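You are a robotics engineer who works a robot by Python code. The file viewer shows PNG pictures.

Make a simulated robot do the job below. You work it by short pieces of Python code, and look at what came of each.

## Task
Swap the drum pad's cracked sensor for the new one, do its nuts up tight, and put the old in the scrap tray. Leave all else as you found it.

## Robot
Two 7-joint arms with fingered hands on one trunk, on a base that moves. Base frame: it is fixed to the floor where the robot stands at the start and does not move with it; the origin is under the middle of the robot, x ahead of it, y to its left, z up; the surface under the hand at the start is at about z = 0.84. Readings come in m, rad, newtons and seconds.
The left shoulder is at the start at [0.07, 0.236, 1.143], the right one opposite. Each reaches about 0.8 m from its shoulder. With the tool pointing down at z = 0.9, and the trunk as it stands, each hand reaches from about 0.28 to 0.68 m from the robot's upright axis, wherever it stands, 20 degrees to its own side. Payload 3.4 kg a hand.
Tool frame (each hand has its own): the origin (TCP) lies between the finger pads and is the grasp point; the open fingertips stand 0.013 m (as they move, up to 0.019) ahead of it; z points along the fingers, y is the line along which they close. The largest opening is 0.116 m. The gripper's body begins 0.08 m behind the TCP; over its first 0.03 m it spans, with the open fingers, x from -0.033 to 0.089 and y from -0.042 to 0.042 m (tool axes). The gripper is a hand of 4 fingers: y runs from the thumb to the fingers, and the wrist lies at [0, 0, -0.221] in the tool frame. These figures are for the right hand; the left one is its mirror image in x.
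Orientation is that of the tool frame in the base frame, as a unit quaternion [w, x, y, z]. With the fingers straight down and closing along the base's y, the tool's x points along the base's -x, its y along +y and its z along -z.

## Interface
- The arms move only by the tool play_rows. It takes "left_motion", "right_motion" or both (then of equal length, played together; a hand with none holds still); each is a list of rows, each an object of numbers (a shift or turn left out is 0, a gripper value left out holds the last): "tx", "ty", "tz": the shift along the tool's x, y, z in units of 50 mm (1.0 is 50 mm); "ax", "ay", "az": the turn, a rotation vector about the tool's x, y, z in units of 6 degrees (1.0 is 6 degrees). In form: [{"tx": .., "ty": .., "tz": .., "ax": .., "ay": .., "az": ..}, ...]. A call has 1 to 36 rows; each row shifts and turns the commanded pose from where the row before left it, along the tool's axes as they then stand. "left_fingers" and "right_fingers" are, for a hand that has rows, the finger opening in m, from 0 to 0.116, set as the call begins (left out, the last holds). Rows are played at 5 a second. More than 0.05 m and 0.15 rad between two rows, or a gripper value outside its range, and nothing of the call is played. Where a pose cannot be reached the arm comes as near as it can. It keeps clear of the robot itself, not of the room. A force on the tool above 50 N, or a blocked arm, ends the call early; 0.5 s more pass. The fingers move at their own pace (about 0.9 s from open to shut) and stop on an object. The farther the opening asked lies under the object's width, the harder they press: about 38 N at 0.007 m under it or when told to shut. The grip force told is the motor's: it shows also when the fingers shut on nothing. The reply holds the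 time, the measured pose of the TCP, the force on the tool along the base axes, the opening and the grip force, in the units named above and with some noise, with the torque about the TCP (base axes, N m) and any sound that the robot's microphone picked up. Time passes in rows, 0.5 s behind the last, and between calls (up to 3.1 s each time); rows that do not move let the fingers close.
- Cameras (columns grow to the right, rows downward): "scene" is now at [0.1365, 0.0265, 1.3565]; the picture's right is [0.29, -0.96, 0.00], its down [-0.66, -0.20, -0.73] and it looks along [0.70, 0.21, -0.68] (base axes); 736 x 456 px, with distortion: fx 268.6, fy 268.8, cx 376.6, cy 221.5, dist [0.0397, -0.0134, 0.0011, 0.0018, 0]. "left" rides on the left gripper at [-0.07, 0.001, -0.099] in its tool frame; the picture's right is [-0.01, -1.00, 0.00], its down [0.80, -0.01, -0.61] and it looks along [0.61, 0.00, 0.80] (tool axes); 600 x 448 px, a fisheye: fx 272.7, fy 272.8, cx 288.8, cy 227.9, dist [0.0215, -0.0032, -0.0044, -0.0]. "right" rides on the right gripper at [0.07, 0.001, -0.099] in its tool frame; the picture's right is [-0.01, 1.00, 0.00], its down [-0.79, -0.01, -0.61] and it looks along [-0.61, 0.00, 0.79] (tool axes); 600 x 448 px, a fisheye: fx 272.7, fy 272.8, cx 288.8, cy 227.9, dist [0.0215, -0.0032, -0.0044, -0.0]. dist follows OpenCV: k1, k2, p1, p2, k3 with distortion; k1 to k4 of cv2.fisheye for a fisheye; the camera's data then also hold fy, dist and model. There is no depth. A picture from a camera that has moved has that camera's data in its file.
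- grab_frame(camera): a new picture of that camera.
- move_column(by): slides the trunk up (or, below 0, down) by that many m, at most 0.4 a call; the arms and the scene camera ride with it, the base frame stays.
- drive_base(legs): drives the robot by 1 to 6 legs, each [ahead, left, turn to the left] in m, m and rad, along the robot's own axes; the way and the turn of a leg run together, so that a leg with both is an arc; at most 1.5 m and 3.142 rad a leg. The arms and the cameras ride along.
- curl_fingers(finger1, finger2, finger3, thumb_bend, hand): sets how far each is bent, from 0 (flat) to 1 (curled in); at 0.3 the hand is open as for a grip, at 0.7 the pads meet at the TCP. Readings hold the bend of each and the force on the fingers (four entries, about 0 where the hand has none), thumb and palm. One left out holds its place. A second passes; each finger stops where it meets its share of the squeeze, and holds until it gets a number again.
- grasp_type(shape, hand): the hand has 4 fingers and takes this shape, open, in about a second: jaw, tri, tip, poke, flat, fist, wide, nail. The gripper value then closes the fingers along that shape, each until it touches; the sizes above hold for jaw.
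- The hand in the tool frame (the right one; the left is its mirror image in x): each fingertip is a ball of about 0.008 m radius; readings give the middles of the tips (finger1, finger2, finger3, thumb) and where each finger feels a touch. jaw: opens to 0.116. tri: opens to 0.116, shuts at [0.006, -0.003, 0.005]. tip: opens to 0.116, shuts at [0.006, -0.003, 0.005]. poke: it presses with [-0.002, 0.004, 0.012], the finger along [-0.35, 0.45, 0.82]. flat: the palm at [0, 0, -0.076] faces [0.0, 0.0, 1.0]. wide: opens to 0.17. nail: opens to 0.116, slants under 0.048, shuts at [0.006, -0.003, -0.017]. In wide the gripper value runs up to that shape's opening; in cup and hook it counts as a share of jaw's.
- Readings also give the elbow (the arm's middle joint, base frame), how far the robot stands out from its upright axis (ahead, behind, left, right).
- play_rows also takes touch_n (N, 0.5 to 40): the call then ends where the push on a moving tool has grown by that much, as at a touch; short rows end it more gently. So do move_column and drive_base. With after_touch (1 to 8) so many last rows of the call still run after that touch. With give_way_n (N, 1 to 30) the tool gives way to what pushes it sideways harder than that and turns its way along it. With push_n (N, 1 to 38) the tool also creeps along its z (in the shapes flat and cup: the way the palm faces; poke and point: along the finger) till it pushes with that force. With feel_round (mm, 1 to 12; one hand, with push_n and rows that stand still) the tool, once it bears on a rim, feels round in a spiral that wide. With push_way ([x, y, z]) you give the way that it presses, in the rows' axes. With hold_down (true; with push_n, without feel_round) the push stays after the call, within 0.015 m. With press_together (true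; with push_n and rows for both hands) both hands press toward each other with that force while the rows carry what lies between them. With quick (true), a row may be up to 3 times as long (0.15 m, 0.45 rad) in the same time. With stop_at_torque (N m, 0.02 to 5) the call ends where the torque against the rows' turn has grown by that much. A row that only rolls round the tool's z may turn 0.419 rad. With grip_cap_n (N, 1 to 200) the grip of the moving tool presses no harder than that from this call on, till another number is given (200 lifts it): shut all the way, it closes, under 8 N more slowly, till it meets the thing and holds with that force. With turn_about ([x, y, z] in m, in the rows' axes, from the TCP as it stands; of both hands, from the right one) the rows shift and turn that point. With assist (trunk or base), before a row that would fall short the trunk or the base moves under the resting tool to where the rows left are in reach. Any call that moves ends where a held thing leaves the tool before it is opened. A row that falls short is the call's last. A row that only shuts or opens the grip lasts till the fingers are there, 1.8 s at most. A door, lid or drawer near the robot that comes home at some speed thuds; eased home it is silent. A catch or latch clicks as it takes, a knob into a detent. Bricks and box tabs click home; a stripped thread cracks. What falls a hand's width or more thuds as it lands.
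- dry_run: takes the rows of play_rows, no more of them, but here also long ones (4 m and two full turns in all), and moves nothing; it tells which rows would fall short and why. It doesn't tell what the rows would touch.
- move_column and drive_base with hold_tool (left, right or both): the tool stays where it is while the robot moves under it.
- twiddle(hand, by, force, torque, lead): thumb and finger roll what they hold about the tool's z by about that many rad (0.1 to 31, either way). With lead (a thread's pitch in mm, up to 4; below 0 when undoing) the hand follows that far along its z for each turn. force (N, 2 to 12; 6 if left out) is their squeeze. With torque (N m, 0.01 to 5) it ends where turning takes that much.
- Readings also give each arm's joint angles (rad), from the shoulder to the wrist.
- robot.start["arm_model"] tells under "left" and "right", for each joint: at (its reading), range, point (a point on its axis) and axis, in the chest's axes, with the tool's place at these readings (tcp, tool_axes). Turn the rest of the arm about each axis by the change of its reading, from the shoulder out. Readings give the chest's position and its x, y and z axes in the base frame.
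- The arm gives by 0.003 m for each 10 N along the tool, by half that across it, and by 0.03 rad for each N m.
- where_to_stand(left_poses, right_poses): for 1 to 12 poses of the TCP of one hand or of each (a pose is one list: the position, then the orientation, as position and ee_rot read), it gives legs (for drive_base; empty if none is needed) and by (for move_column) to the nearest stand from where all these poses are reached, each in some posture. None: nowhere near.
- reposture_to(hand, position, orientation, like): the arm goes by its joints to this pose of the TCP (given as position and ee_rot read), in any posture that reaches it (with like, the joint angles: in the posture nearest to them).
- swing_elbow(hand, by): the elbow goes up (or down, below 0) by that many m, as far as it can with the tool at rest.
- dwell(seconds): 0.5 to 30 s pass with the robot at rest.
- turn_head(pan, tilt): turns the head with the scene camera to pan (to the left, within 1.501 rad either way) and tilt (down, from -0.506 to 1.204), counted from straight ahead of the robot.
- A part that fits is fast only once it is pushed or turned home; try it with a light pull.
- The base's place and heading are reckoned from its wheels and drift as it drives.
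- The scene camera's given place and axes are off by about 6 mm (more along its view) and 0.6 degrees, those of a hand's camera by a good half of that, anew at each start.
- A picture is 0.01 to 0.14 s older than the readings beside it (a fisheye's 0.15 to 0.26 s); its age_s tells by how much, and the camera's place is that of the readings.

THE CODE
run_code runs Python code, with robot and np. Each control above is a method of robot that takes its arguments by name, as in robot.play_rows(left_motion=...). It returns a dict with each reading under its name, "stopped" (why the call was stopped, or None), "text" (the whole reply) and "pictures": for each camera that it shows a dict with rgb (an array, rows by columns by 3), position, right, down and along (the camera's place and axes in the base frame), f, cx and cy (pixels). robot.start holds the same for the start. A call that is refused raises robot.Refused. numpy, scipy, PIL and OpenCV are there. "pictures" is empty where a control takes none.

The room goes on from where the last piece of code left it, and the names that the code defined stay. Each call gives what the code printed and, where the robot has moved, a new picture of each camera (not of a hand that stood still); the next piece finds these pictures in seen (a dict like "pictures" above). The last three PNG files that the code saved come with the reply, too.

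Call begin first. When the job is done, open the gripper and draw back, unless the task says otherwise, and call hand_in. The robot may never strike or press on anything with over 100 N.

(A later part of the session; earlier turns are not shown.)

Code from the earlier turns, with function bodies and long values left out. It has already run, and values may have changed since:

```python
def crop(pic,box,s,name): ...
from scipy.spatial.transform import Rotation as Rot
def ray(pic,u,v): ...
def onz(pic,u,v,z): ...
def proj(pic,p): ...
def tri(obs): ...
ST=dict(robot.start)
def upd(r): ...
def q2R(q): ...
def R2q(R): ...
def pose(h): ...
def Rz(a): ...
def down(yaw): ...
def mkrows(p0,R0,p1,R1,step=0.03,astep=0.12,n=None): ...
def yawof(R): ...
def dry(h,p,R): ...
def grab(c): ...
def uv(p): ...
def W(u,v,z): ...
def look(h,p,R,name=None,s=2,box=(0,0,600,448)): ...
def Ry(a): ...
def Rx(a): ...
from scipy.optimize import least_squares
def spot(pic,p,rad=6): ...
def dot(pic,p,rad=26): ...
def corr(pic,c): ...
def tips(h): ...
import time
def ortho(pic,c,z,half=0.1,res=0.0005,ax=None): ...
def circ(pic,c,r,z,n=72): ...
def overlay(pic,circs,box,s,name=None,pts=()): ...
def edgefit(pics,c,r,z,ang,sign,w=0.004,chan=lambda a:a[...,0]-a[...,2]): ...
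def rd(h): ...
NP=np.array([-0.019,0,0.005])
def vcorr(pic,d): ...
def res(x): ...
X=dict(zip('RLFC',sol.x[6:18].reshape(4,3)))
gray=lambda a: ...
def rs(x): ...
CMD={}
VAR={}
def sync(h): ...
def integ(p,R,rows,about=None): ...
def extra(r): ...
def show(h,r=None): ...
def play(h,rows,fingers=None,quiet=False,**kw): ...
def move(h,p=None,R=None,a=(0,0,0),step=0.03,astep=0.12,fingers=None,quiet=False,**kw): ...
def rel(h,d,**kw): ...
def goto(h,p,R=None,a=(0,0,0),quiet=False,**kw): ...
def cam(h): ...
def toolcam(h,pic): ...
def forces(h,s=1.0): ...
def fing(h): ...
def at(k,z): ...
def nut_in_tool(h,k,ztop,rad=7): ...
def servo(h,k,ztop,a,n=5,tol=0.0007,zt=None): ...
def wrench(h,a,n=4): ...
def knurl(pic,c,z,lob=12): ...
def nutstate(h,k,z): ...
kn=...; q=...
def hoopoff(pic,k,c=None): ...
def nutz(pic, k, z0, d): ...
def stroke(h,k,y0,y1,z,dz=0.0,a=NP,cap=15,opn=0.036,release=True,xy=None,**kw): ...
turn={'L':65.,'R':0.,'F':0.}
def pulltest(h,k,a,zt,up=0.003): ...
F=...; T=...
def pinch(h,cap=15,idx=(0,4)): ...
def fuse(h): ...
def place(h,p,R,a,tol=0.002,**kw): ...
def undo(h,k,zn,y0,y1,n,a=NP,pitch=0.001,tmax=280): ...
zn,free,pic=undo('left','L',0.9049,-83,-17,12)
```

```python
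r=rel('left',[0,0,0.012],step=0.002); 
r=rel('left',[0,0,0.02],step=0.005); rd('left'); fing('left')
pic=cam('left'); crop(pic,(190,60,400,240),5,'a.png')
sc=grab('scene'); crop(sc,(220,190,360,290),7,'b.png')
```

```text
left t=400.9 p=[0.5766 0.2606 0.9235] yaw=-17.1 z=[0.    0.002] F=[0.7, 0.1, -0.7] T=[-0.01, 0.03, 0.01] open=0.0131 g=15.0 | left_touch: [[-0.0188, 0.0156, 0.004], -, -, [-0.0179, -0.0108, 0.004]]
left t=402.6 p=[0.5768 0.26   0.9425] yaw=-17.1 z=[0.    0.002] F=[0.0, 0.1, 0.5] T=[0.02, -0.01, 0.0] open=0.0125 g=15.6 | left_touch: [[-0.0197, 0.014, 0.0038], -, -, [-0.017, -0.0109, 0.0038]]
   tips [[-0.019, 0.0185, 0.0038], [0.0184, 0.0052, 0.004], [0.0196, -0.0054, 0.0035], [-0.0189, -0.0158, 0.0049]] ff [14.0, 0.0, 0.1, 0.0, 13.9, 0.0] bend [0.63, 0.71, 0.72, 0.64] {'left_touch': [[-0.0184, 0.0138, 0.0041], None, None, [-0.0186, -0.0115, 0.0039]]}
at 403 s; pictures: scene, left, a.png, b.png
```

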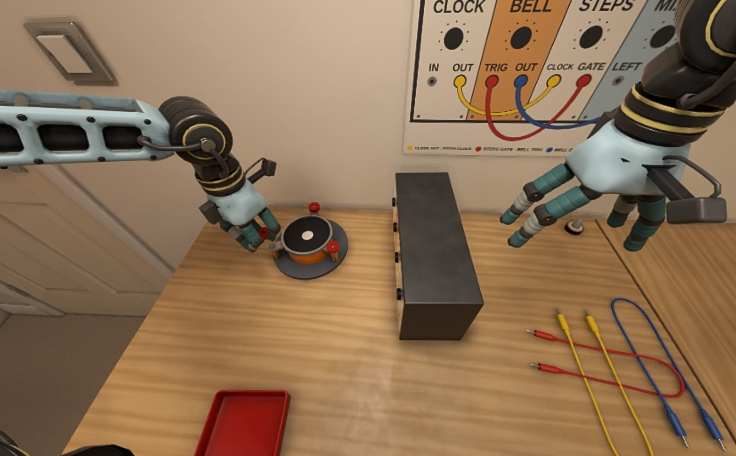

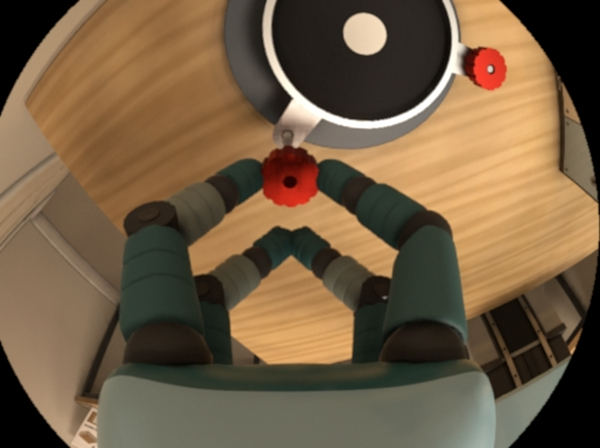

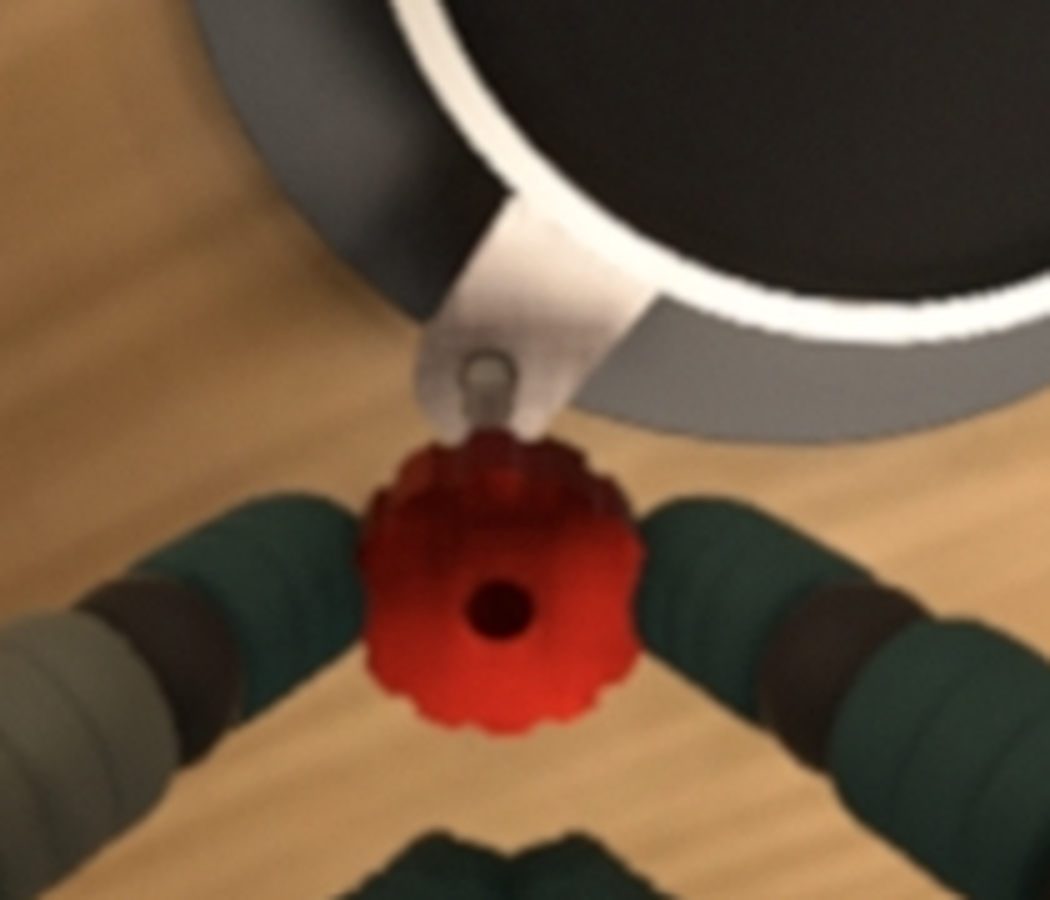

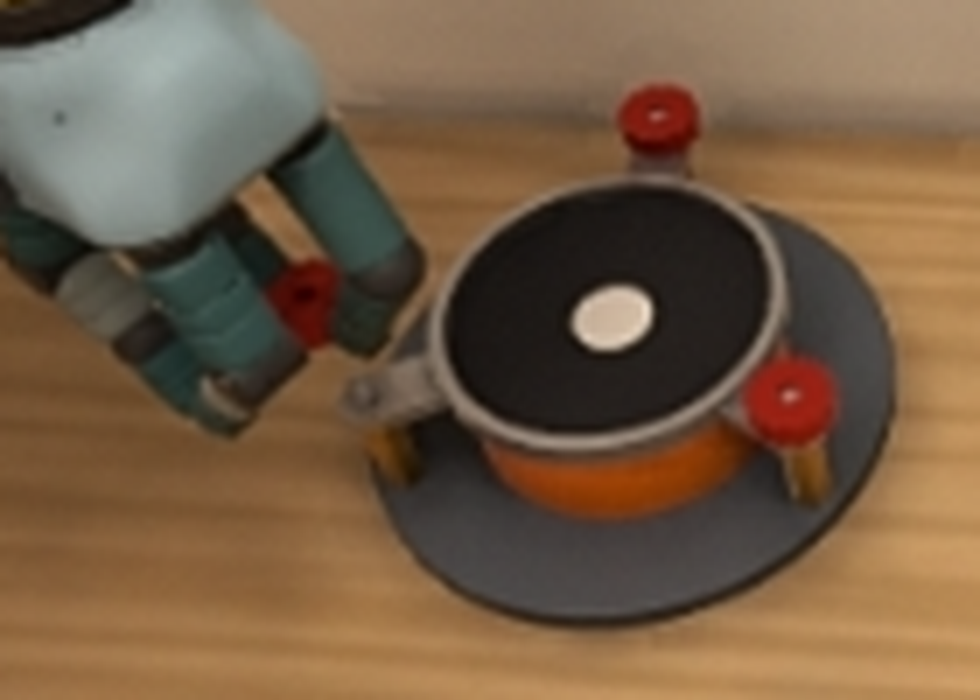

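```python
PARK={'L':W(0.52,0.14,0.841),'R':W(0.52,0.06,0.841),'F':W(0.52,-0.02,0.841)}
def park(h,k,yaw,a=NP):
    p=PARK[k]
    goto(h,p+[0,0,0.10],down(yaw),a=a,quiet=True)
    goto(h,p+[0,0,0.016],down(yaw),a=a,step=0.015)
    r=move(h,p+[0,0,0.002],a=a,step=0.001,touch_n=2.0,quiet=True)
    print(forces(h)); fing(h)
    play(h,[{}]*5,fingers=0.036,quiet=True)
    rel(h,[0,0,0.012],step=0.003,quiet=True); rel(h,[0,0,0.04],quiet=True); rd(h)
    return cam(h)
pic=park('left','L',70)
overlay(pic,[(PARK['L'],0.0127,0.851),(PARK['L'],0.0127,0.841)],np.array([190,40,400,220]),5,'a.png');
```

```text
at [0.4841 0.2318 0.8583] err [-1.2 -1.5  1.3] left t=410.7 p=[0.4776 0.2139 0.8632] yaw=69.9 z=[0.    0.003] F=[-1.0, 0.1, 0.1] T=[0.02, 0.01, -0.01] open=0.0126 g=14.8
left t=413.8 p=[0.4782 0.2161 0.8525] yaw=69.9 z=[0.    0.003] F=[0.7, 0.8, 1.5] T=[0.03, -0.01, -0.01] open=0.0126 g=15.0 | left_touch: [[-0.0202, 0.0142, 0.0042], -, -, [-0.0181, -0.0117, 0.0043]]
[-0.03  0.48  1.25]
   tips [[-0.019, 0.0185, 0.0038], [0.0184, 0.0052, 0.004], [0.0196, -0.0054, 0.0035], [-0.0186, -0.0157, 0.0032]] ff [14.8, 0.0, 0.0, 0.1, 15.3, 0.0] bend [0.63, 0.71, 0.72, 0.64] {'left_touch': [[-0.0189, 0.0143, 0.0035], None, None, [-0.018, -0.0115, 0.0049]]}
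at 420 s; pictures: scene, left, a.png
```

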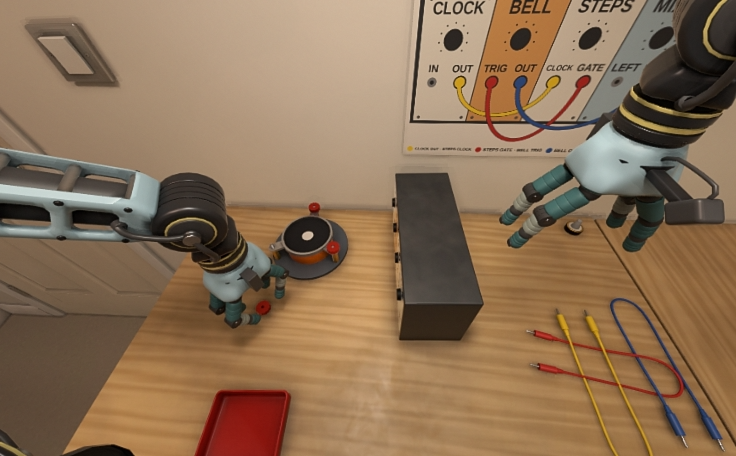

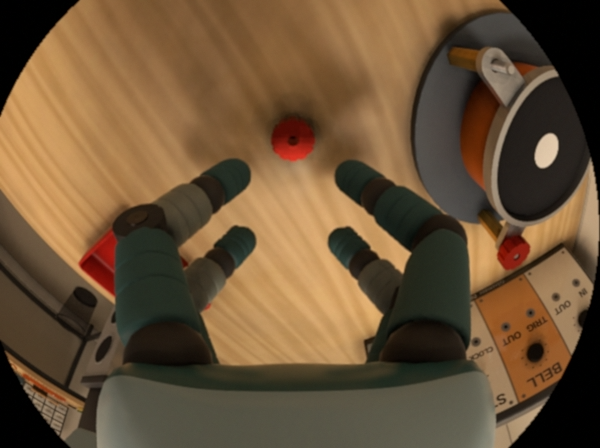

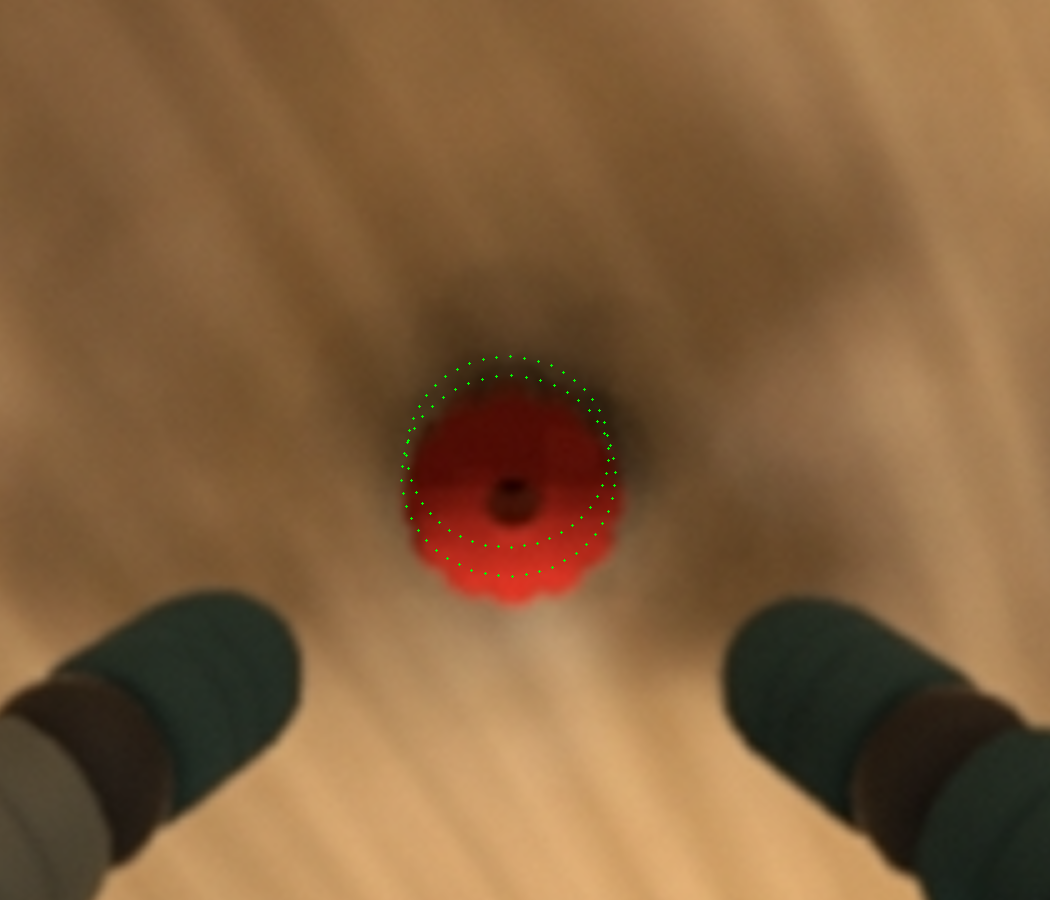

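```python
goto('left',at('R',0.94),down(40),a=NP)
goto('left',at('R',0.912),down(40),a=NP,step=0.01)
print(nut_in_tool('left','R',0.9021)[0])
print(place('left',at('R',0.8982),down(40),NP)); print(nut_in_tool('left','R',0.9021)[0])
pinch('left',20)
F,T=wrench('left',NP,8); q,kn,pic=nutstate('left','R',0.9021); print(round(yawof(pose('left')[1]),1),F.round(1),T.round(3),q.round(4),round(kn[0],1),ST['left_finger forces'])
KN0={'R':kn[0],'L':-0.13}
for i in range(12):
    d=1.5 if i<6 else 4
    play('left',[dict(az=-d/6)],turn_about=NP.tolist(),quiet=True); turn['R']+=d
    F,T=wrench('left',NP,6); q,kn,pic=nutstate('left','R',0.9021); print(round(yawof(pose('left')[1]),1),F.round(1),T.round(3),q.round(4),round(kn[0],1),ST['left_finger forces'])
crop(pic,(190,80,400,260),5,'a.png')
```

```text
at [0.617  0.1272 0.9389] err [ 0.1 -1.  -1.1] left t=423.7 p=[0.6024 0.115  0.9439] yaw=39.9 z=[ 0.001 -0.002] F=[0.4, 0.4, 0.3] T=[-0.03, 0.01, -0.02] open=0.0356 g=0.1
left t=425.8 p=[0.6027 0.1187 0.9205] yaw=39.9 z=[ 0.001 -0.002] F=[-0.4, 0.7, 1.3] T=[0.0, 0.0, -0.01] open=0.0356 g=0.0 | left hand out of reach, approached as far as the arm can: row 1 (row 1: joint 1, 2 at its end (1 is at the shoulder); short by 0.004 m and 0.0 rad)
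at [0.6173 0.1309 0.9155] err [0.4 2.7 3.5] left t=426.3 p=[0.6027 0.1187 0.9205] yaw=39.9 z=[ 0.001 -0.002] F=[-0.4, 0.0, 0.2] T=[-0.01, -0.02, 0.03] open=0.0356 g=0.1
[-0.018972    0.00044851  0.01838625]
left t=427.1 p=[0.5989 0.1188 0.914 ] yaw=40.0 z=[ 0.004 -0.011] F=[0.7, -0.2, 1.1] T=[0.01, 0.03, -0.03] open=0.0356 g=0.1 | left hand out of reach, approached as far as the arm can: row 3 (row 3: joint 1, 2 at its end (1 is at the shoulder); short by 0.005 m and 0.0 rad)
Traceback (most recent call last):
  File "code29", line 5, in <module>
    print(place('left',at('R',0.8982),down(40),NP)); print(nut_in_tool('left','R',0.9021)[0])
          ~~~~~^^^^^^^^^^^^^^^^^^^^^^^^^^^^^^^^^^^
  File "code26", line 5, in place
    if r.get('stopped') or 'short' in r['text']: raise RuntimeError('stopped')
                                                 ^^^^^^^^^^^^^^^^^^^^^^^^^^^^^
RuntimeError: stopped
at 427 s; pictures: scene, left
```

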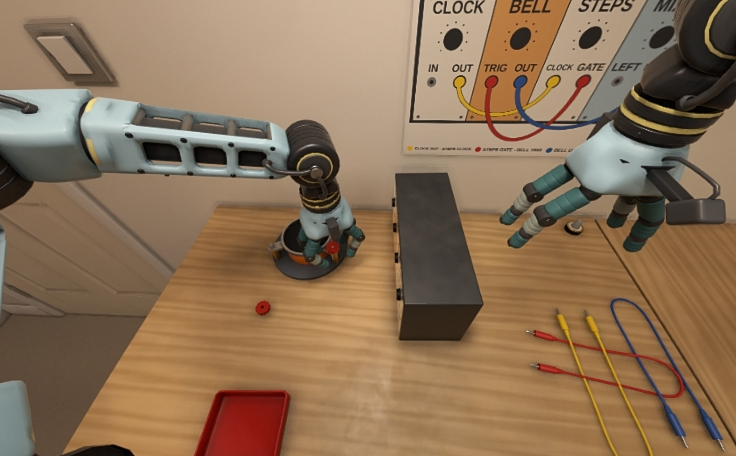

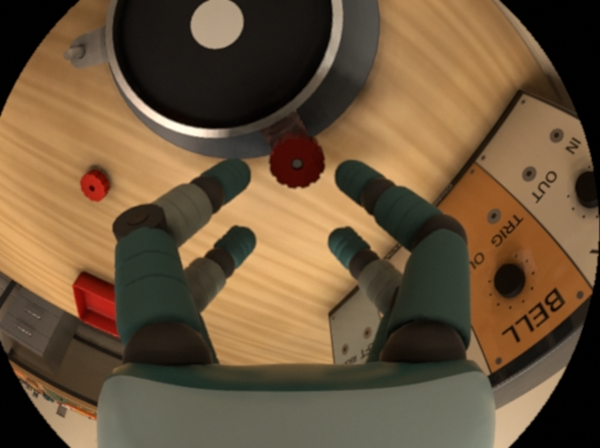

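```python
sync('left'); rel('left',[0,0.005,0.04],step=0.01); goto('left',W(0.55,0.16,1.02),down(70))
AM=robot.start['arm_model']
def fk(h,q,full=False):
    m=AM[h]; Rr=np.eye(3); t=np.zeros(3); pts=[]
    for i in range(7):
        ax=np.array(m['axis'][i]); ax/=np.linalg.norm(ax); pt=np.array(m['point'][i]); pts.append(Rr@pt+t)
        Ri=Rot.from_rotvec(ax*(q[i]-m['at'][i])).as_matrix(); t=t+Rr@(pt-Ri@pt); Rr=Rr@Ri
    Cx=np.array(ST['chest axes']).T; c=np.array(ST['chest position'])
    p=Cx@(Rr@np.array(m['tcp'])+t)+c; R=Cx@Rr@np.array(m['tool_axes']).T
    return (p,R,[Cx@x+c for x in pts]) if full else (p,R)
def ik(h,p,R,q0,w=0.002):
    lo,hi=np.array(AM[h]['range']).T; q0=np.array(q0,float)
    def f(q):
        a,b=fk(h,q); return np.concatenate([a-p,0.3*Rot.from_matrix(b.T@R).as_rotvec(),w*(q-q0)])
    s=least_squares(f,np.clip(q0,lo+0.06,hi-0.06),bounds=(lo+0.05,hi-0.05)); return s.x,np.linalg.norm(s.fun[:6])
q=np.array(ST['left_joint angles']); print(q,fk('left',q)[0],pose('left')[0])
like=[2.2,0.8,-1.9,1.9,-1.0,1.5,0.0]
for nm,p,yw in [('R',at('R',0.899),40),('R',at('R',0.899),100),('F',at('F',0.899),160),('F',at('F',0.899),220),('L',at('L',0.899),-80),('L',at('L',0.899),-20),('pL',PARK['L']+[0,0,0.008],70),('pF',PARK['F']+[0,0,0.008],70),('tray',W(0.34,0.1,0.86),70)]:
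    R=down(yw); qq,e=ik('left',p-R@NP,R,like[:6]+[np.radians(yw-55)]); print(nm,yw,qq.round(2),round(e,4),uv(fk('left',qq,True)[2][3]))
for tp in [W(0.55,0.16,1.02),W(0.5,0.25,1.08)]:
    q0,_=ik('left',tp,down(70),q); q1,e=ik('left',tp,down(70),like); print(q0.round(2),q1.round(2),e)
    print([uv(fk('left',q0+(q1-q0)*s)[0]).tolist() for s in np.linspace(0,1,7)])
```

```text
left t=428.6 p=[0.5988 0.1241 0.9521] yaw=40.0 z=[ 0.002 -0.012] F=[0.8, 0.7, -0.1] T=[-0.02, 0.04, 0.02] open=0.0356 g=0.1
at [0.5118 0.2601 1.0205] err [0.6 1.7 0.5] left t=432.0 p=[0.5118 0.2601 1.0205] yaw=70.0 z=[0. 0.] F=[0.0, 0.0, 0.4] T=[-0.02, -0.01, 0.03] open=0.0356 g=0.1
[-0.653  1.957  0.922  2.197 -1.194  1.571  0.372] [0.50943971 0.25877106 1.0216384 ] [0.5118 0.2601 1.0205]
R 40 [ 1.97  0.55 -2.08  1.88 -1.31  1.2   0.13] 0.0 [0.482 0.259 1.228]
R 100 [ 1.96  0.49 -2.07  1.79 -1.29  1.21  1.15] 0.0 [0.489 0.245 1.226]
F 160 [ 1.81  0.41 -2.06  1.16 -1.2   1.31  1.68] 0.0 [0.506 0.223 1.193]
F 220 [ 1.82  0.45 -2.07  1.18 -1.21  1.31  2.7 ] 0.0 [0.502 0.235 1.193]
L -80 [ 2.02  0.99 -2.17  1.9  -1.4   1.29 -2.34] 0.0 [0.409 0.353 1.203]
L -20 [ 2.04  1.01 -2.17  1.98 -1.42  1.3  -1.24] 0.0 [0.404 0.357 1.203]
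pL 70 [ 1.96  1.15 -2.25  2.38 -1.69  1.24  0.66] 0.0 [0.378 0.379 1.177]
pF 70 [ 1.88  0.47 -2.08  2.17 -1.54  1.12  1.09] 0.0 [0.498 0.238 1.207]
tray 70 [ 2.    0.5  -2.34  2.46 -1.51  1.01  1.21] 0.1113 [0.485 0.25  1.229]
[-0.66  1.96  0.92  2.19 -1.19  1.56  0.37] [ 2.29  1.22 -2.01  2.19 -1.24  1.63  0.39] 1.7807959698099348e-05
[[0.55, 0.16, 1.02], [0.543, 0.215, 1.026], [0.536, 0.228, 1.019], [0.538, 0.206, 1.009], [0.543, 0.17, 1.007], [0.547, 0.147, 1.011], [0.55, 0.16, 1.02]]
[ 0.09  1.64  0.44  2.19 -1.18  1.96  0.17] [ 2.92  1.5  -2.39  2.18 -1.19  1.96  0.18] 0.005524192385339463
[[0.5, 0.25, 1.08], [0.499, 0.253, 1.077], [0.499, 0.25, 1.074], [0.502, 0.245, 1.072], [0.504, 0.241, 1.073], [0.505, 0.241, 1.076], [0.504, 0.247, 1.079]]
at 432 s; pictures: scene, left
```

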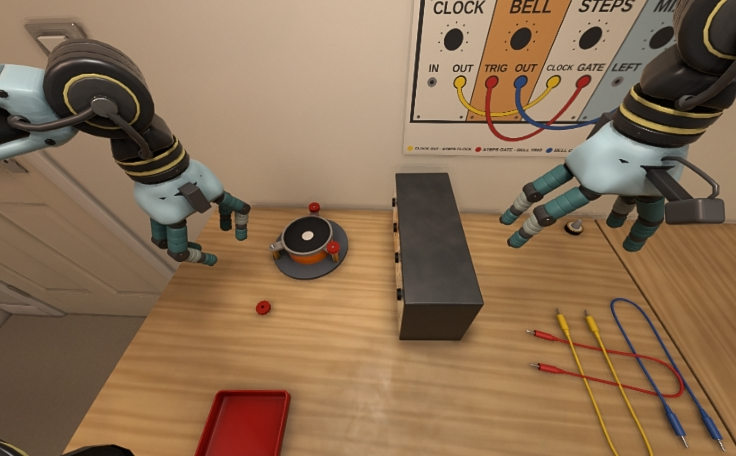

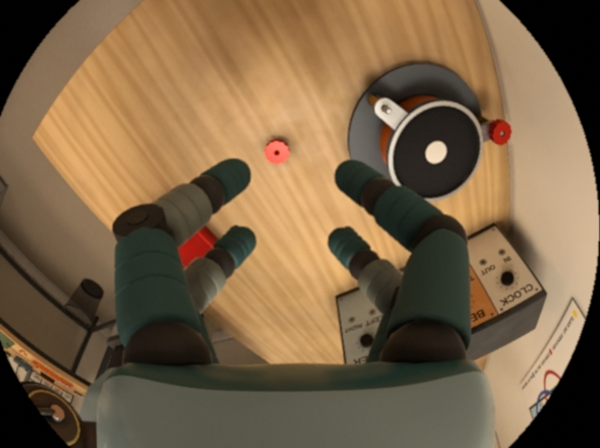

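```python
r=upd(robot.reposture_to(hand='left',position=W(0.55,0.16,1.02).tolist(),orientation=R2q(down(70)),like=[2.29,1.22,-2.01,2.19,-1.24,1.63,0.39])); show('left',r); print(ST['left_joint angles']); rd('left'); sync('left')
goto('left',at('R',0.94),down(40),a=NP)
goto('left',at('R',0.912),down(40),a=NP,step=0.01)
print(nut_in_tool('left','R',0.9021)[0])
print(place('left',at('R',0.8982),down(40),NP)); print(nut_in_tool('left','R',0.9021)[0],ST['left_joint angles'])
pinch('left',20)
F,T=wrench('left',NP,8); q,kn,pic=nutstate('left','R',0.9021); print(round(yawof(pose('left')[1]),1),F.round(1),T.round(3),q.round(4),round(kn[0],1),ST['left_finger forces'])
KN0={'R':kn[0],'L':-0.13}
for i in range(12):
    d=1.5 if i<6 else 4
    play('left',[dict(az=-d/6)],turn_about=NP.tolist(),quiet=True); turn['R']+=d
    F,T=wrench('left',NP,6); q,kn,pic=nutstate('left','R',0.9021); print(round(yawof(pose('left')[1]),1),F.round(1),T.round(3),q.round(4),round(kn[0],1),ST['left_finger forces'])
crop(pic,(190,80,400,260),5,'a.png')
```

```text
left t=436.7 p=[0.5111 0.26   1.0201] yaw=70.0 z=[-0.002 -0.001] F=[-0.1, 0.6, 0.6] T=[-0.01, 0.03, 0.02] open=0.0356 g=0.1
[2.178, 1.239, -1.885, 2.197, -1.26, 1.67, 0.41]
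at [0.6169 0.1277 0.9394] err [-0.  -0.5 -0.6] left t=441.2 p=[0.6023 0.1155 0.9444] yaw=40.0 z=[0. 0.] F=[0.5, 0.1, 0.3] T=[0.0, -0.03, 0.01] open=0.0356 g=0.2
at [0.6169 0.1274 0.9118] err [ 0.  -0.8 -0.2] left t=443.9 p=[0.6024 0.1152 0.9168] yaw=40.1 z=[-0.001  0.002] F=[0.7, -0.2, -0.4] T=[-0.01, -0.02, -0.01] open=0.0356 g=0.1
[-0.02058378  0.00148206  0.01471692]
(array([ 0.00017629,  0.00040674, -0.0006    ]), array([ 0.16, -0.06, -0.33]))
[-0.01978424  0.00163964  0.0005    ] [1.868, 0.597, -1.951, 1.894, -1.401, 1.297, 0.168]
40.1 [-1.4 -2.9  0.1] [0.016 0.039 0.035] [0.6183 0.1304 0.9021] -1.1 [17.4, 0.1, 0.0, 0.0, 18.4, 0.0]
41.5 [-2.1 -2.9  0.1] [-0.011  0.043  0.001] [0.6171 0.1313 0.9021] -0.7 [17.3, 0.0, 0.1, 0.1, 18.4, 0.0]
42.9 [-2.7 -2.4  0.1] [-0.013  0.018 -0.032] [0.6168 0.1303 0.9021] -0.1 [18.0, 0.1, 0.0, 0.0, 18.7, 0.0]
44.3 [-3.3 -2.9 -1.5] [-0.048  0.009 -0.026] [0.6177 0.1293 0.9021] 1.6 [17.8, 0.0, 0.0, 0.1, 18.5, 0.0]
45.6 [-2.  -4.7 -0.1] [-0.037  0.018 -0.032] [0.6168 0.1302 0.9021] 3.3 [17.4, 0.0, 0.0, 0.0, 20.0, 0.0]
47.1 [-1.  -4.9 -1.2] [-0.04   0.034 -0.025] [0.6162 0.1298 0.9021] 5.4 [16.4, 0.1, 0.1, 0.1, 19.7, 0.0]
48.8 [-2.4 -4.7 -1.2] [-0.044  0.02  -0.012] [0.6172 0.1304 0.9021] 5.8 [17.3, 0.0, 0.0, 0.1, 19.0, 0.0]
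53.0 [-0.8 -4.4  0.1] [-0.073  0.034 -0.033] [0.6179 0.1289 0.9021] 8.0 [16.7, 0.0, 0.1, 0.0, 19.2, 0.0]
57.0 [-1.3 -4.3  0.1] [-0.019  0.01  -0.021] [0.6173 0.1289 0.9021] 11.6 [17.4, 0.0, 0.0, 0.0, 19.3, 0.0]
61.0 [-1.5 -4.3  0. ] [-0.054  0.028 -0.026] [0.6182 0.1303 0.9021] -14.7 [17.5, 0.1, 0.0, 0.1, 18.9, 0.1]
64.8 [-0.6 -4.9 -0.3] [-0.064  0.022 -0.024] [0.6183 0.1307 0.9021] -10.1 [17.0, 0.0, 0.0, 0.0, 19.3, 0.0]
68.8 [-0.4 -4.4  0. ] [-0.064  0.023 -0.013] [0.6167 0.1308 0.9021] -5.5 [17.2, 0.0, 0.0, 0.1, 19.1, 0.0]
72.8 [-0.1 -5.6 -0. ] [-0.028  0.004 -0.013] [0.6172 0.1303 0.9021] -2.3 [17.2, 0.1, 0.1, 0.0, 19.5, 0.1]
at 500 s; pictures: scene, left, a.png
```

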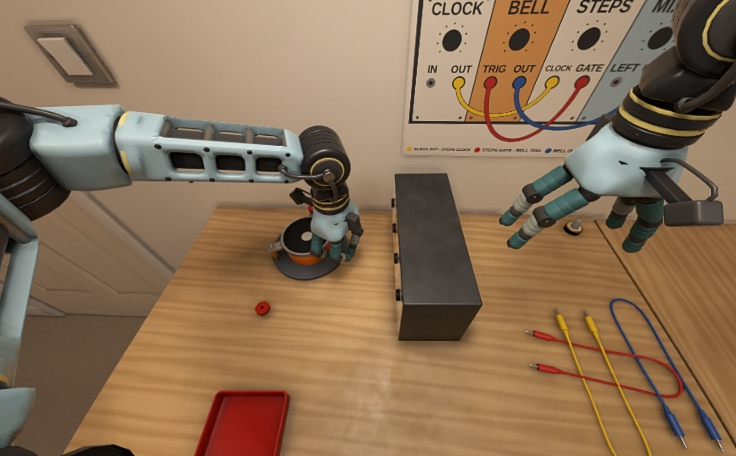

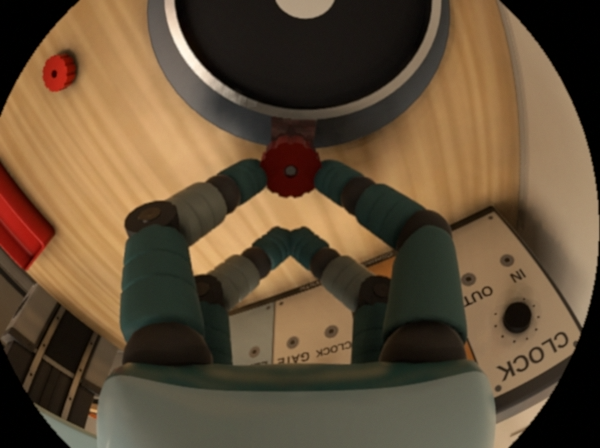

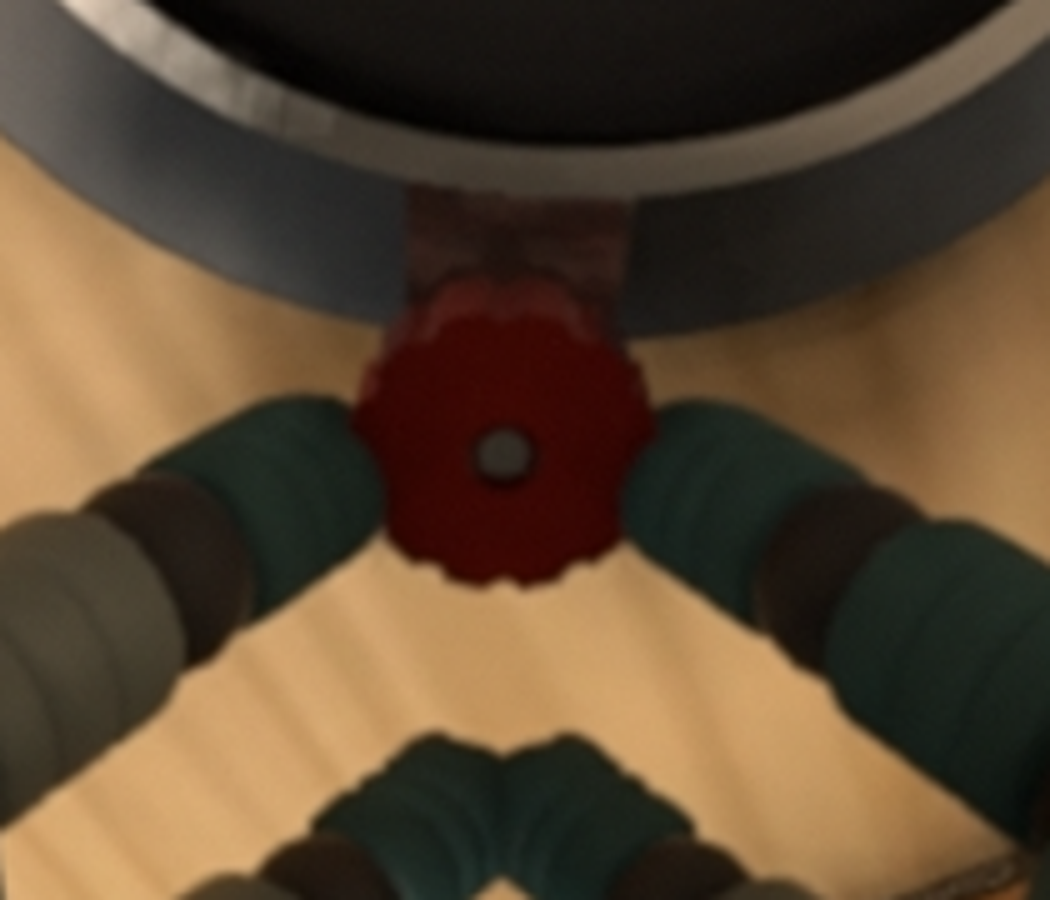

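```python
play('left',[{}]*3,fingers=0.036,quiet=True); rd('left')
OFF={k:np.zeros(2) for k in 'RLF'}
def at(k,z): return np.array([X[k][0]+OFF[k][0],X[k][1]+OFF[k][1],z])
pic=cam('left'); print(hoopoff(pic,'R'),nutstate('left','R',0.9021)[0]-X['R'])
OFF['R']=np.array([0.0003,0.0019])
zn,free,pic=undo('left','R',0.9026,38,102,10)
crop(pic,(190,80,400,260),5,'a.png')
```

```text
[0.00096511 0.00115047] [-0.0001481   0.00130185  0.0001188 ]
R turn 97 e=[-0.6  0.8  0.4] pull=[-1.4  1.  -4.8] up=0.003 zn=0.9028 seen=0.9009 pad=[1.8 0.9] op=0.0142
R turn 161 e=[0.5 2.  1.1] pull=[-1.1  0.8 -3.6] up=0.003 zn=0.9024 seen=0.9005 pad=[0.6 1.4] op=0.0143
R turn 225 e=[0.1 0.9 0.4] pull=[-0.6  1.2 -5.5] up=0.003 zn=0.9020 seen=0.9010 pad=[0.6 0.6] op=0.0135
R turn 289 e=[ 0.5  1.2 -1.4] pull=[-0.1 -1.2 -4.6] up=0.003 zn=0.9019 seen=0.9014 pad=[1.5 1.5] op=0.0165
R turn 353 e=[-0.1  0.4 -1. ] pull=[-1.9 -0.3 -3.9] up=0.003 zn=0.9019 seen=0.9014 pad=[1.1 0.9] op=0.0136
R turn 417 e=[ 1.  -0.6 -0.3] pull=[ 1.  -1.8 -4.3] up=0.003 zn=0.9019 seen=0.9015 pad=[1.2 1.4] op=0.0124
R turn 481 e=[ 0.4 -0.1  0.2] pull=[-1.4  1.4 -6.9] up=0.003 zn=0.9020 seen=0.9020 pad=[1.4 0.8] op=0.0159
R turn 545 e=[-1.3 -0.   0.5] pull=[-0.3 -1.3 -5.3] up=0.003 zn=0.9022 seen=0.9019 pad=[-0.1  1.1] op=0.0137
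R turn 609 e=[-0.6  1.3  0.1] pull=[-2.2 -1.7 -5.4] up=0.003 zn=0.9022 seen=0.9022 pad=[-0.2  1.1] op=0.0145
R turn 673 e=[ 0.1 -0.5 -0.4] pull=[ 1.1 -0.1 -6.3] up=0.003 zn=0.9024 seen=0.9022 pad=[0.9 1. ] op=0.0146
at 623 s; pictures: scene, left, a.png
```

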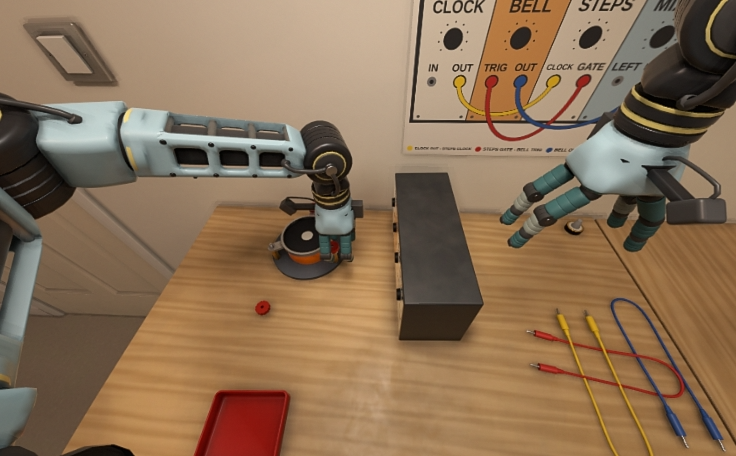

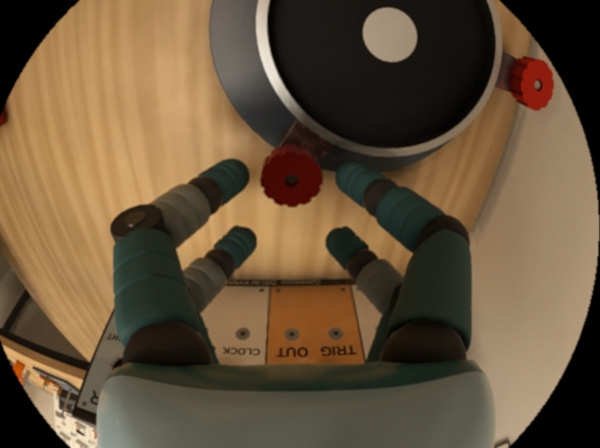

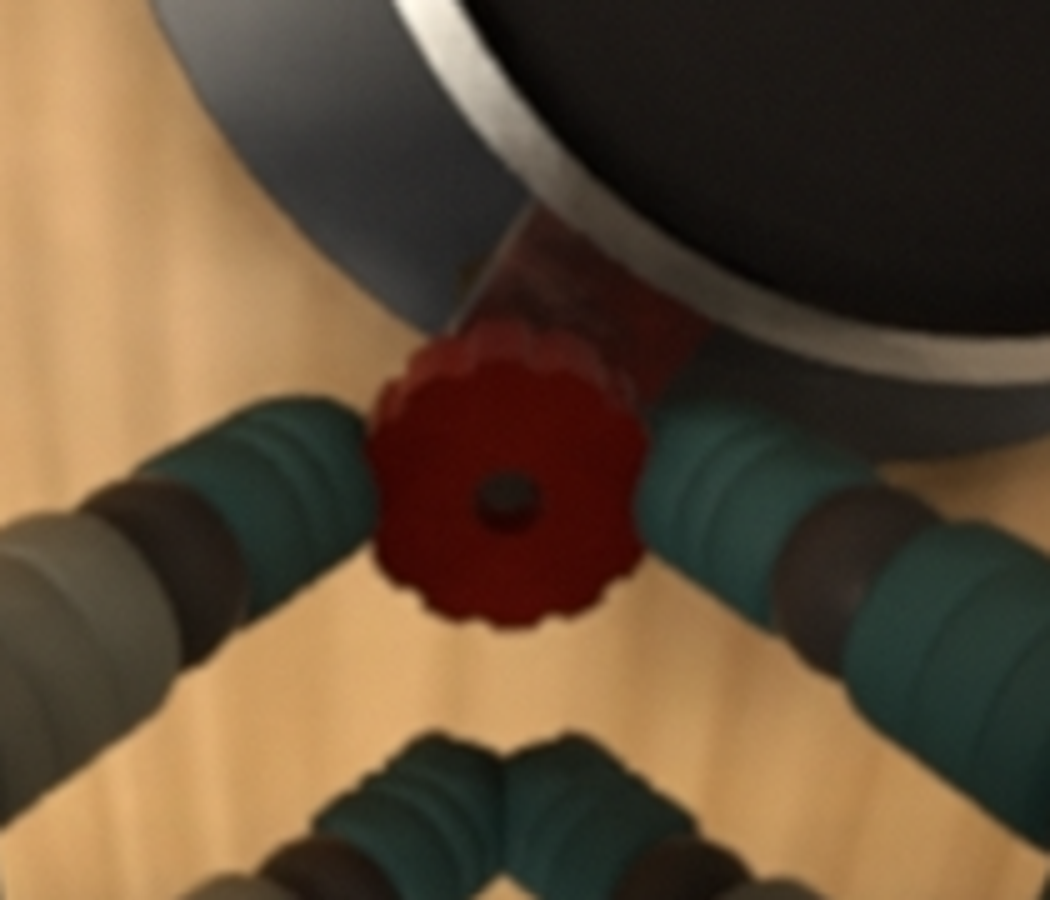

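```python
def undo(h,k,y0,y1,n,a=NP,pitch=0.0008,tmax=280):
    t0=time.time()
    for i in range(n):
        zn=0.9024+pitch*turn[k]/360; z=zn-0.0045; dz=pitch*(y1-y0)/360
        e,F0=place(h,at(k,z),down(y0),a)
        pinch(h)
        r=move(h,at(k,z+dz),down(y1),a=a,quiet=True,astep=0.12); turn[k]+=y1-y0; zn+=dz
        if r.get('stopped') or 'short' in r['text']: raise RuntimeError('stopped')
        F,zz,pic=pulltest(h,k,a,zn); up=0.003
        if F[2]>-1.8:
            F,zz,pic=pulltest(h,k,a,zn+0.002,0.002); up+=0.002
        print(f"{k} turn {turn[k]:.0f} e={(e*1000).round(1)} pull={F.round(1)} up={up} zn={zn:.4f} seen={zz:.4f} pad={(hoopoff(pic,k)*1000).round(1)} op={ST[h+'_opening']}")
        if F[2]>-1.8: print('FREE?'); return True,pic
        rel(h,[0,0,-up],step=0.003,quiet=True); play(h,[{}]*3,fingers=0.036,quiet=True)
        if time.time()-t0>tmax: break
    return False,pic
OFF['R']=np.array([0.0006,0.0013])
free,pic=undo('left','R',38,102,10)
crop(pic,(190,80,400,260),5,'a.png')
```

```text
R turn 737 e=[ 0.3  0.  -0.4] pull=[ 1.5  3.2 -4.3] up=0.003 zn=0.9040 seen=0.9024 pad=[1.8 0.2] op=0.0117
R turn 801 e=[ 1.  -1.   1.7] pull=[ 0.2 -1.1 -2.9] up=0.003 zn=0.9042 seen=0.9022 pad=[-0.2  2.1] op=0.0138
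R turn 865 e=[-0.7  0.3  0.9] pull=[-0.9  0.2 -5.8] up=0.003 zn=0.9043 seen=0.9027 pad=[0.3 1.7] op=0.0141
R turn 929 e=[-0.2 -0.8 -0.5] pull=[-0.6  2.  -5.9] up=0.003 zn=0.9045 seen=0.9023 pad=[0.2 1.9] op=0.0157
R turn 993 e=[-0.5  1.   0.6] pull=[-2.1  3.5 -4.2] up=0.003 zn=0.9046 seen=0.9028 pad=[1.3 0.4] op=0.0141
R turn 1057 e=[-0.9 -0.3 -0.2] pull=[ 4.   2.3 -4.3] up=0.003 zn=0.9047 seen=0.9033 pad=[ 0.8 -0.3] op=0.0144
R turn 1121 e=[-1.  -0.6  1.1] pull=[-0.8  0.9 -5. ] up=0.003 zn=0.9049 seen=0.9031 pad=[1.2 2.1] op=0.0127
R turn 1185 e=[ 0.9 -0.2  0.1] pull=[ 0.   0.3 -0. ] up=0.005 zn=0.9050 seen=0.9090 pad=[0.8 1. ] op=0.0128
FREE?
at 716 s; pictures: scene, left, a.png
```

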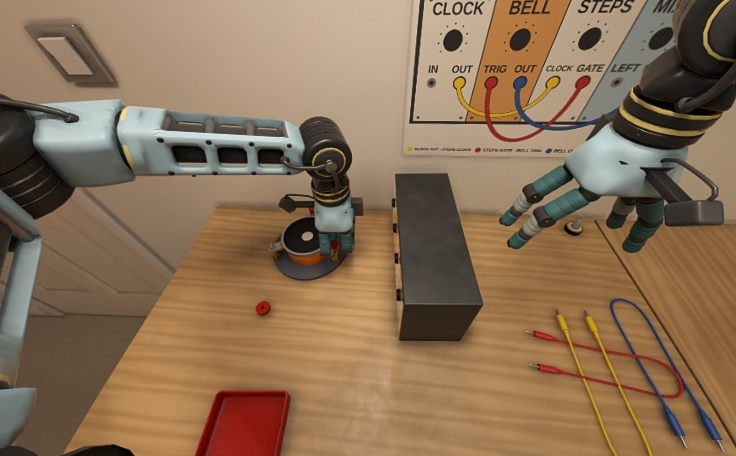

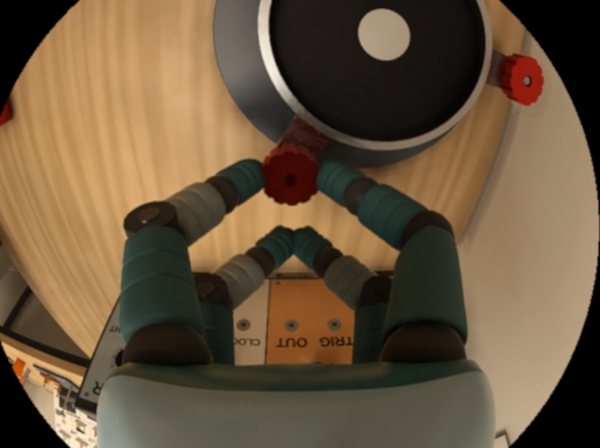

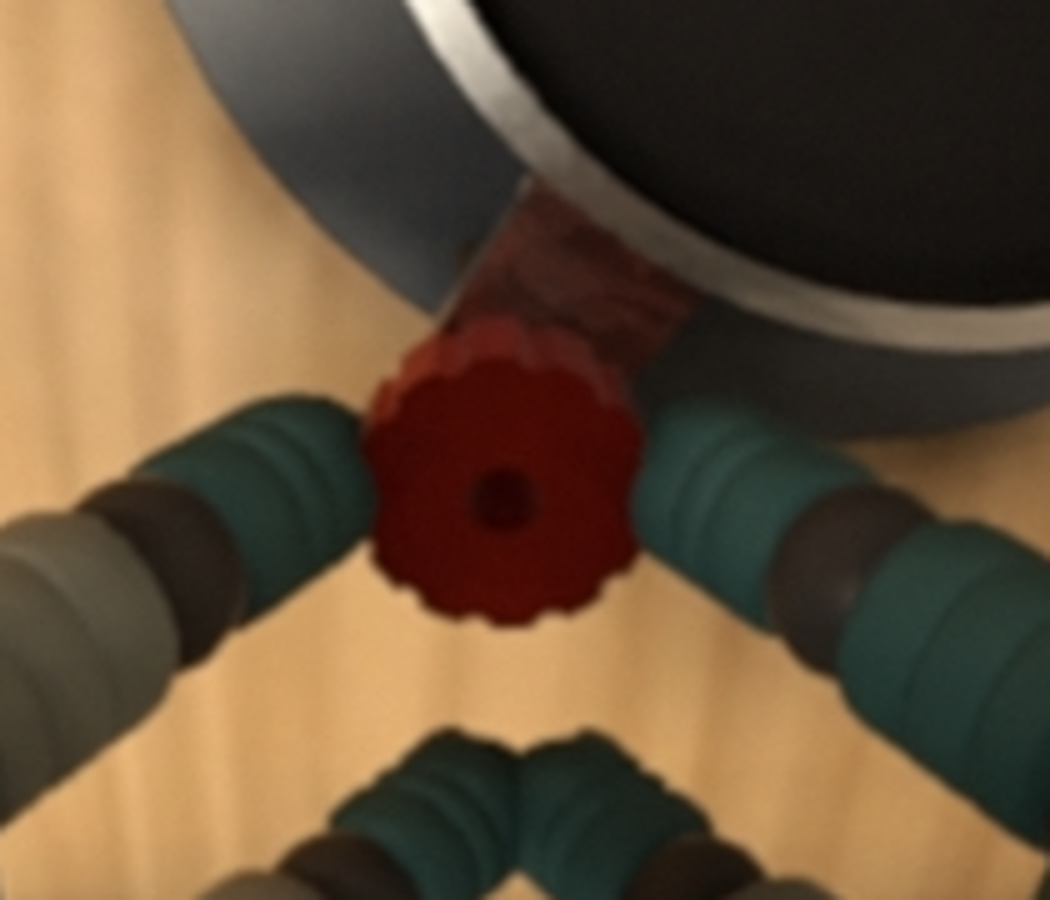

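```python
r=rel('left',[0,0,0.012],step=0.002); r=rel('left',[0,0,0.025],step=0.008,quiet=True)
pic=park('left','R',100)
goto('left',W(0.58,0.05,1.0),down(190.6)); WV=[cam('left')]
goto('left',W(0.66,-0.03,1.05),down(190.6)); WV.append(cam('left'))
sc=grab('scene')
crop(WV[0],(0,0,600,448),2,'a.png');crop(WV[1],(0,0,600,448),2,'b.png');crop(sc,(250,0,550,250),4,'c.png')
```

```text
left t=717.7 p=[0.6205 0.1122 0.9229] yaw=101.9 z=[-0.002  0.004] F=[-0.1, -0.5, 0.3] T=[-0.01, -0.03, 0.01] open=0.0128 g=15.1 | left_touch: [[-0.0192, 0.0136, 0.0048], -, -, [-0.0185, -0.0126, 0.0037]]
at [0.4993 0.1559 0.8591] err [-0.8  1.3  2.1] left t=724.5 p=[0.5026 0.1372 0.8641] yaw=100.1 z=[0.003 0.003] F=[0.9, 0.1, -0.4] T=[0.04, 0.0, 0.0] open=0.0128 g=15.1
left t=727.7 p=[0.5031 0.1368 0.854 ] yaw=100.1 z=[0.003 0.003] F=[0.0, 0.4, 1.6] T=[0.01, 0.0, 0.01] open=0.0128 g=14.8 | left_touch: [[-0.0195, 0.0138, 0.0035], -, -, [-0.0184, -0.0119, 0.0035]]
[0.12 0.45 1.68]
   tips [[-0.0189, 0.0186, 0.0038], [0.0187, 0.004, 0.0034], [0.0184, -0.0054, 0.0037], [-0.0194, -0.0168, 0.0033]] ff [13.6, 0.0, 0.0, 0.1, 13.5, 0.0] bend [0.63, 0.72, 0.71, 0.63] {'left_touch': [[-0.0186, 0.0144, 0.0044], None, None, [-0.0184, -0.0116, 0.0034]]}
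at [0.5618 0.1567 0.9991] err [ 0.9  0.9 -0.9] left t=738.1 p=[0.5618 0.1567 0.9991] yaw=-169.3 z=[-0.004 -0.002] F=[0.5, 0.4, 0.3] T=[0.01, 0.05, 0.03] open=0.0373 g=0.0
at [0.6533 0.0909 1.0488] err [-1.  -1.  -1.2] left t=741.3 p=[0.6533 0.0909 1.0488] yaw=-169.3 z=[-0.004 -0.002] F=[0.0, 0.3, 0.4] T=[-0.01, 0.01, -0.02] open=0.0373 g=0.1
at 741 s; pictures: scene, left, a.png, b.png, c.png
```

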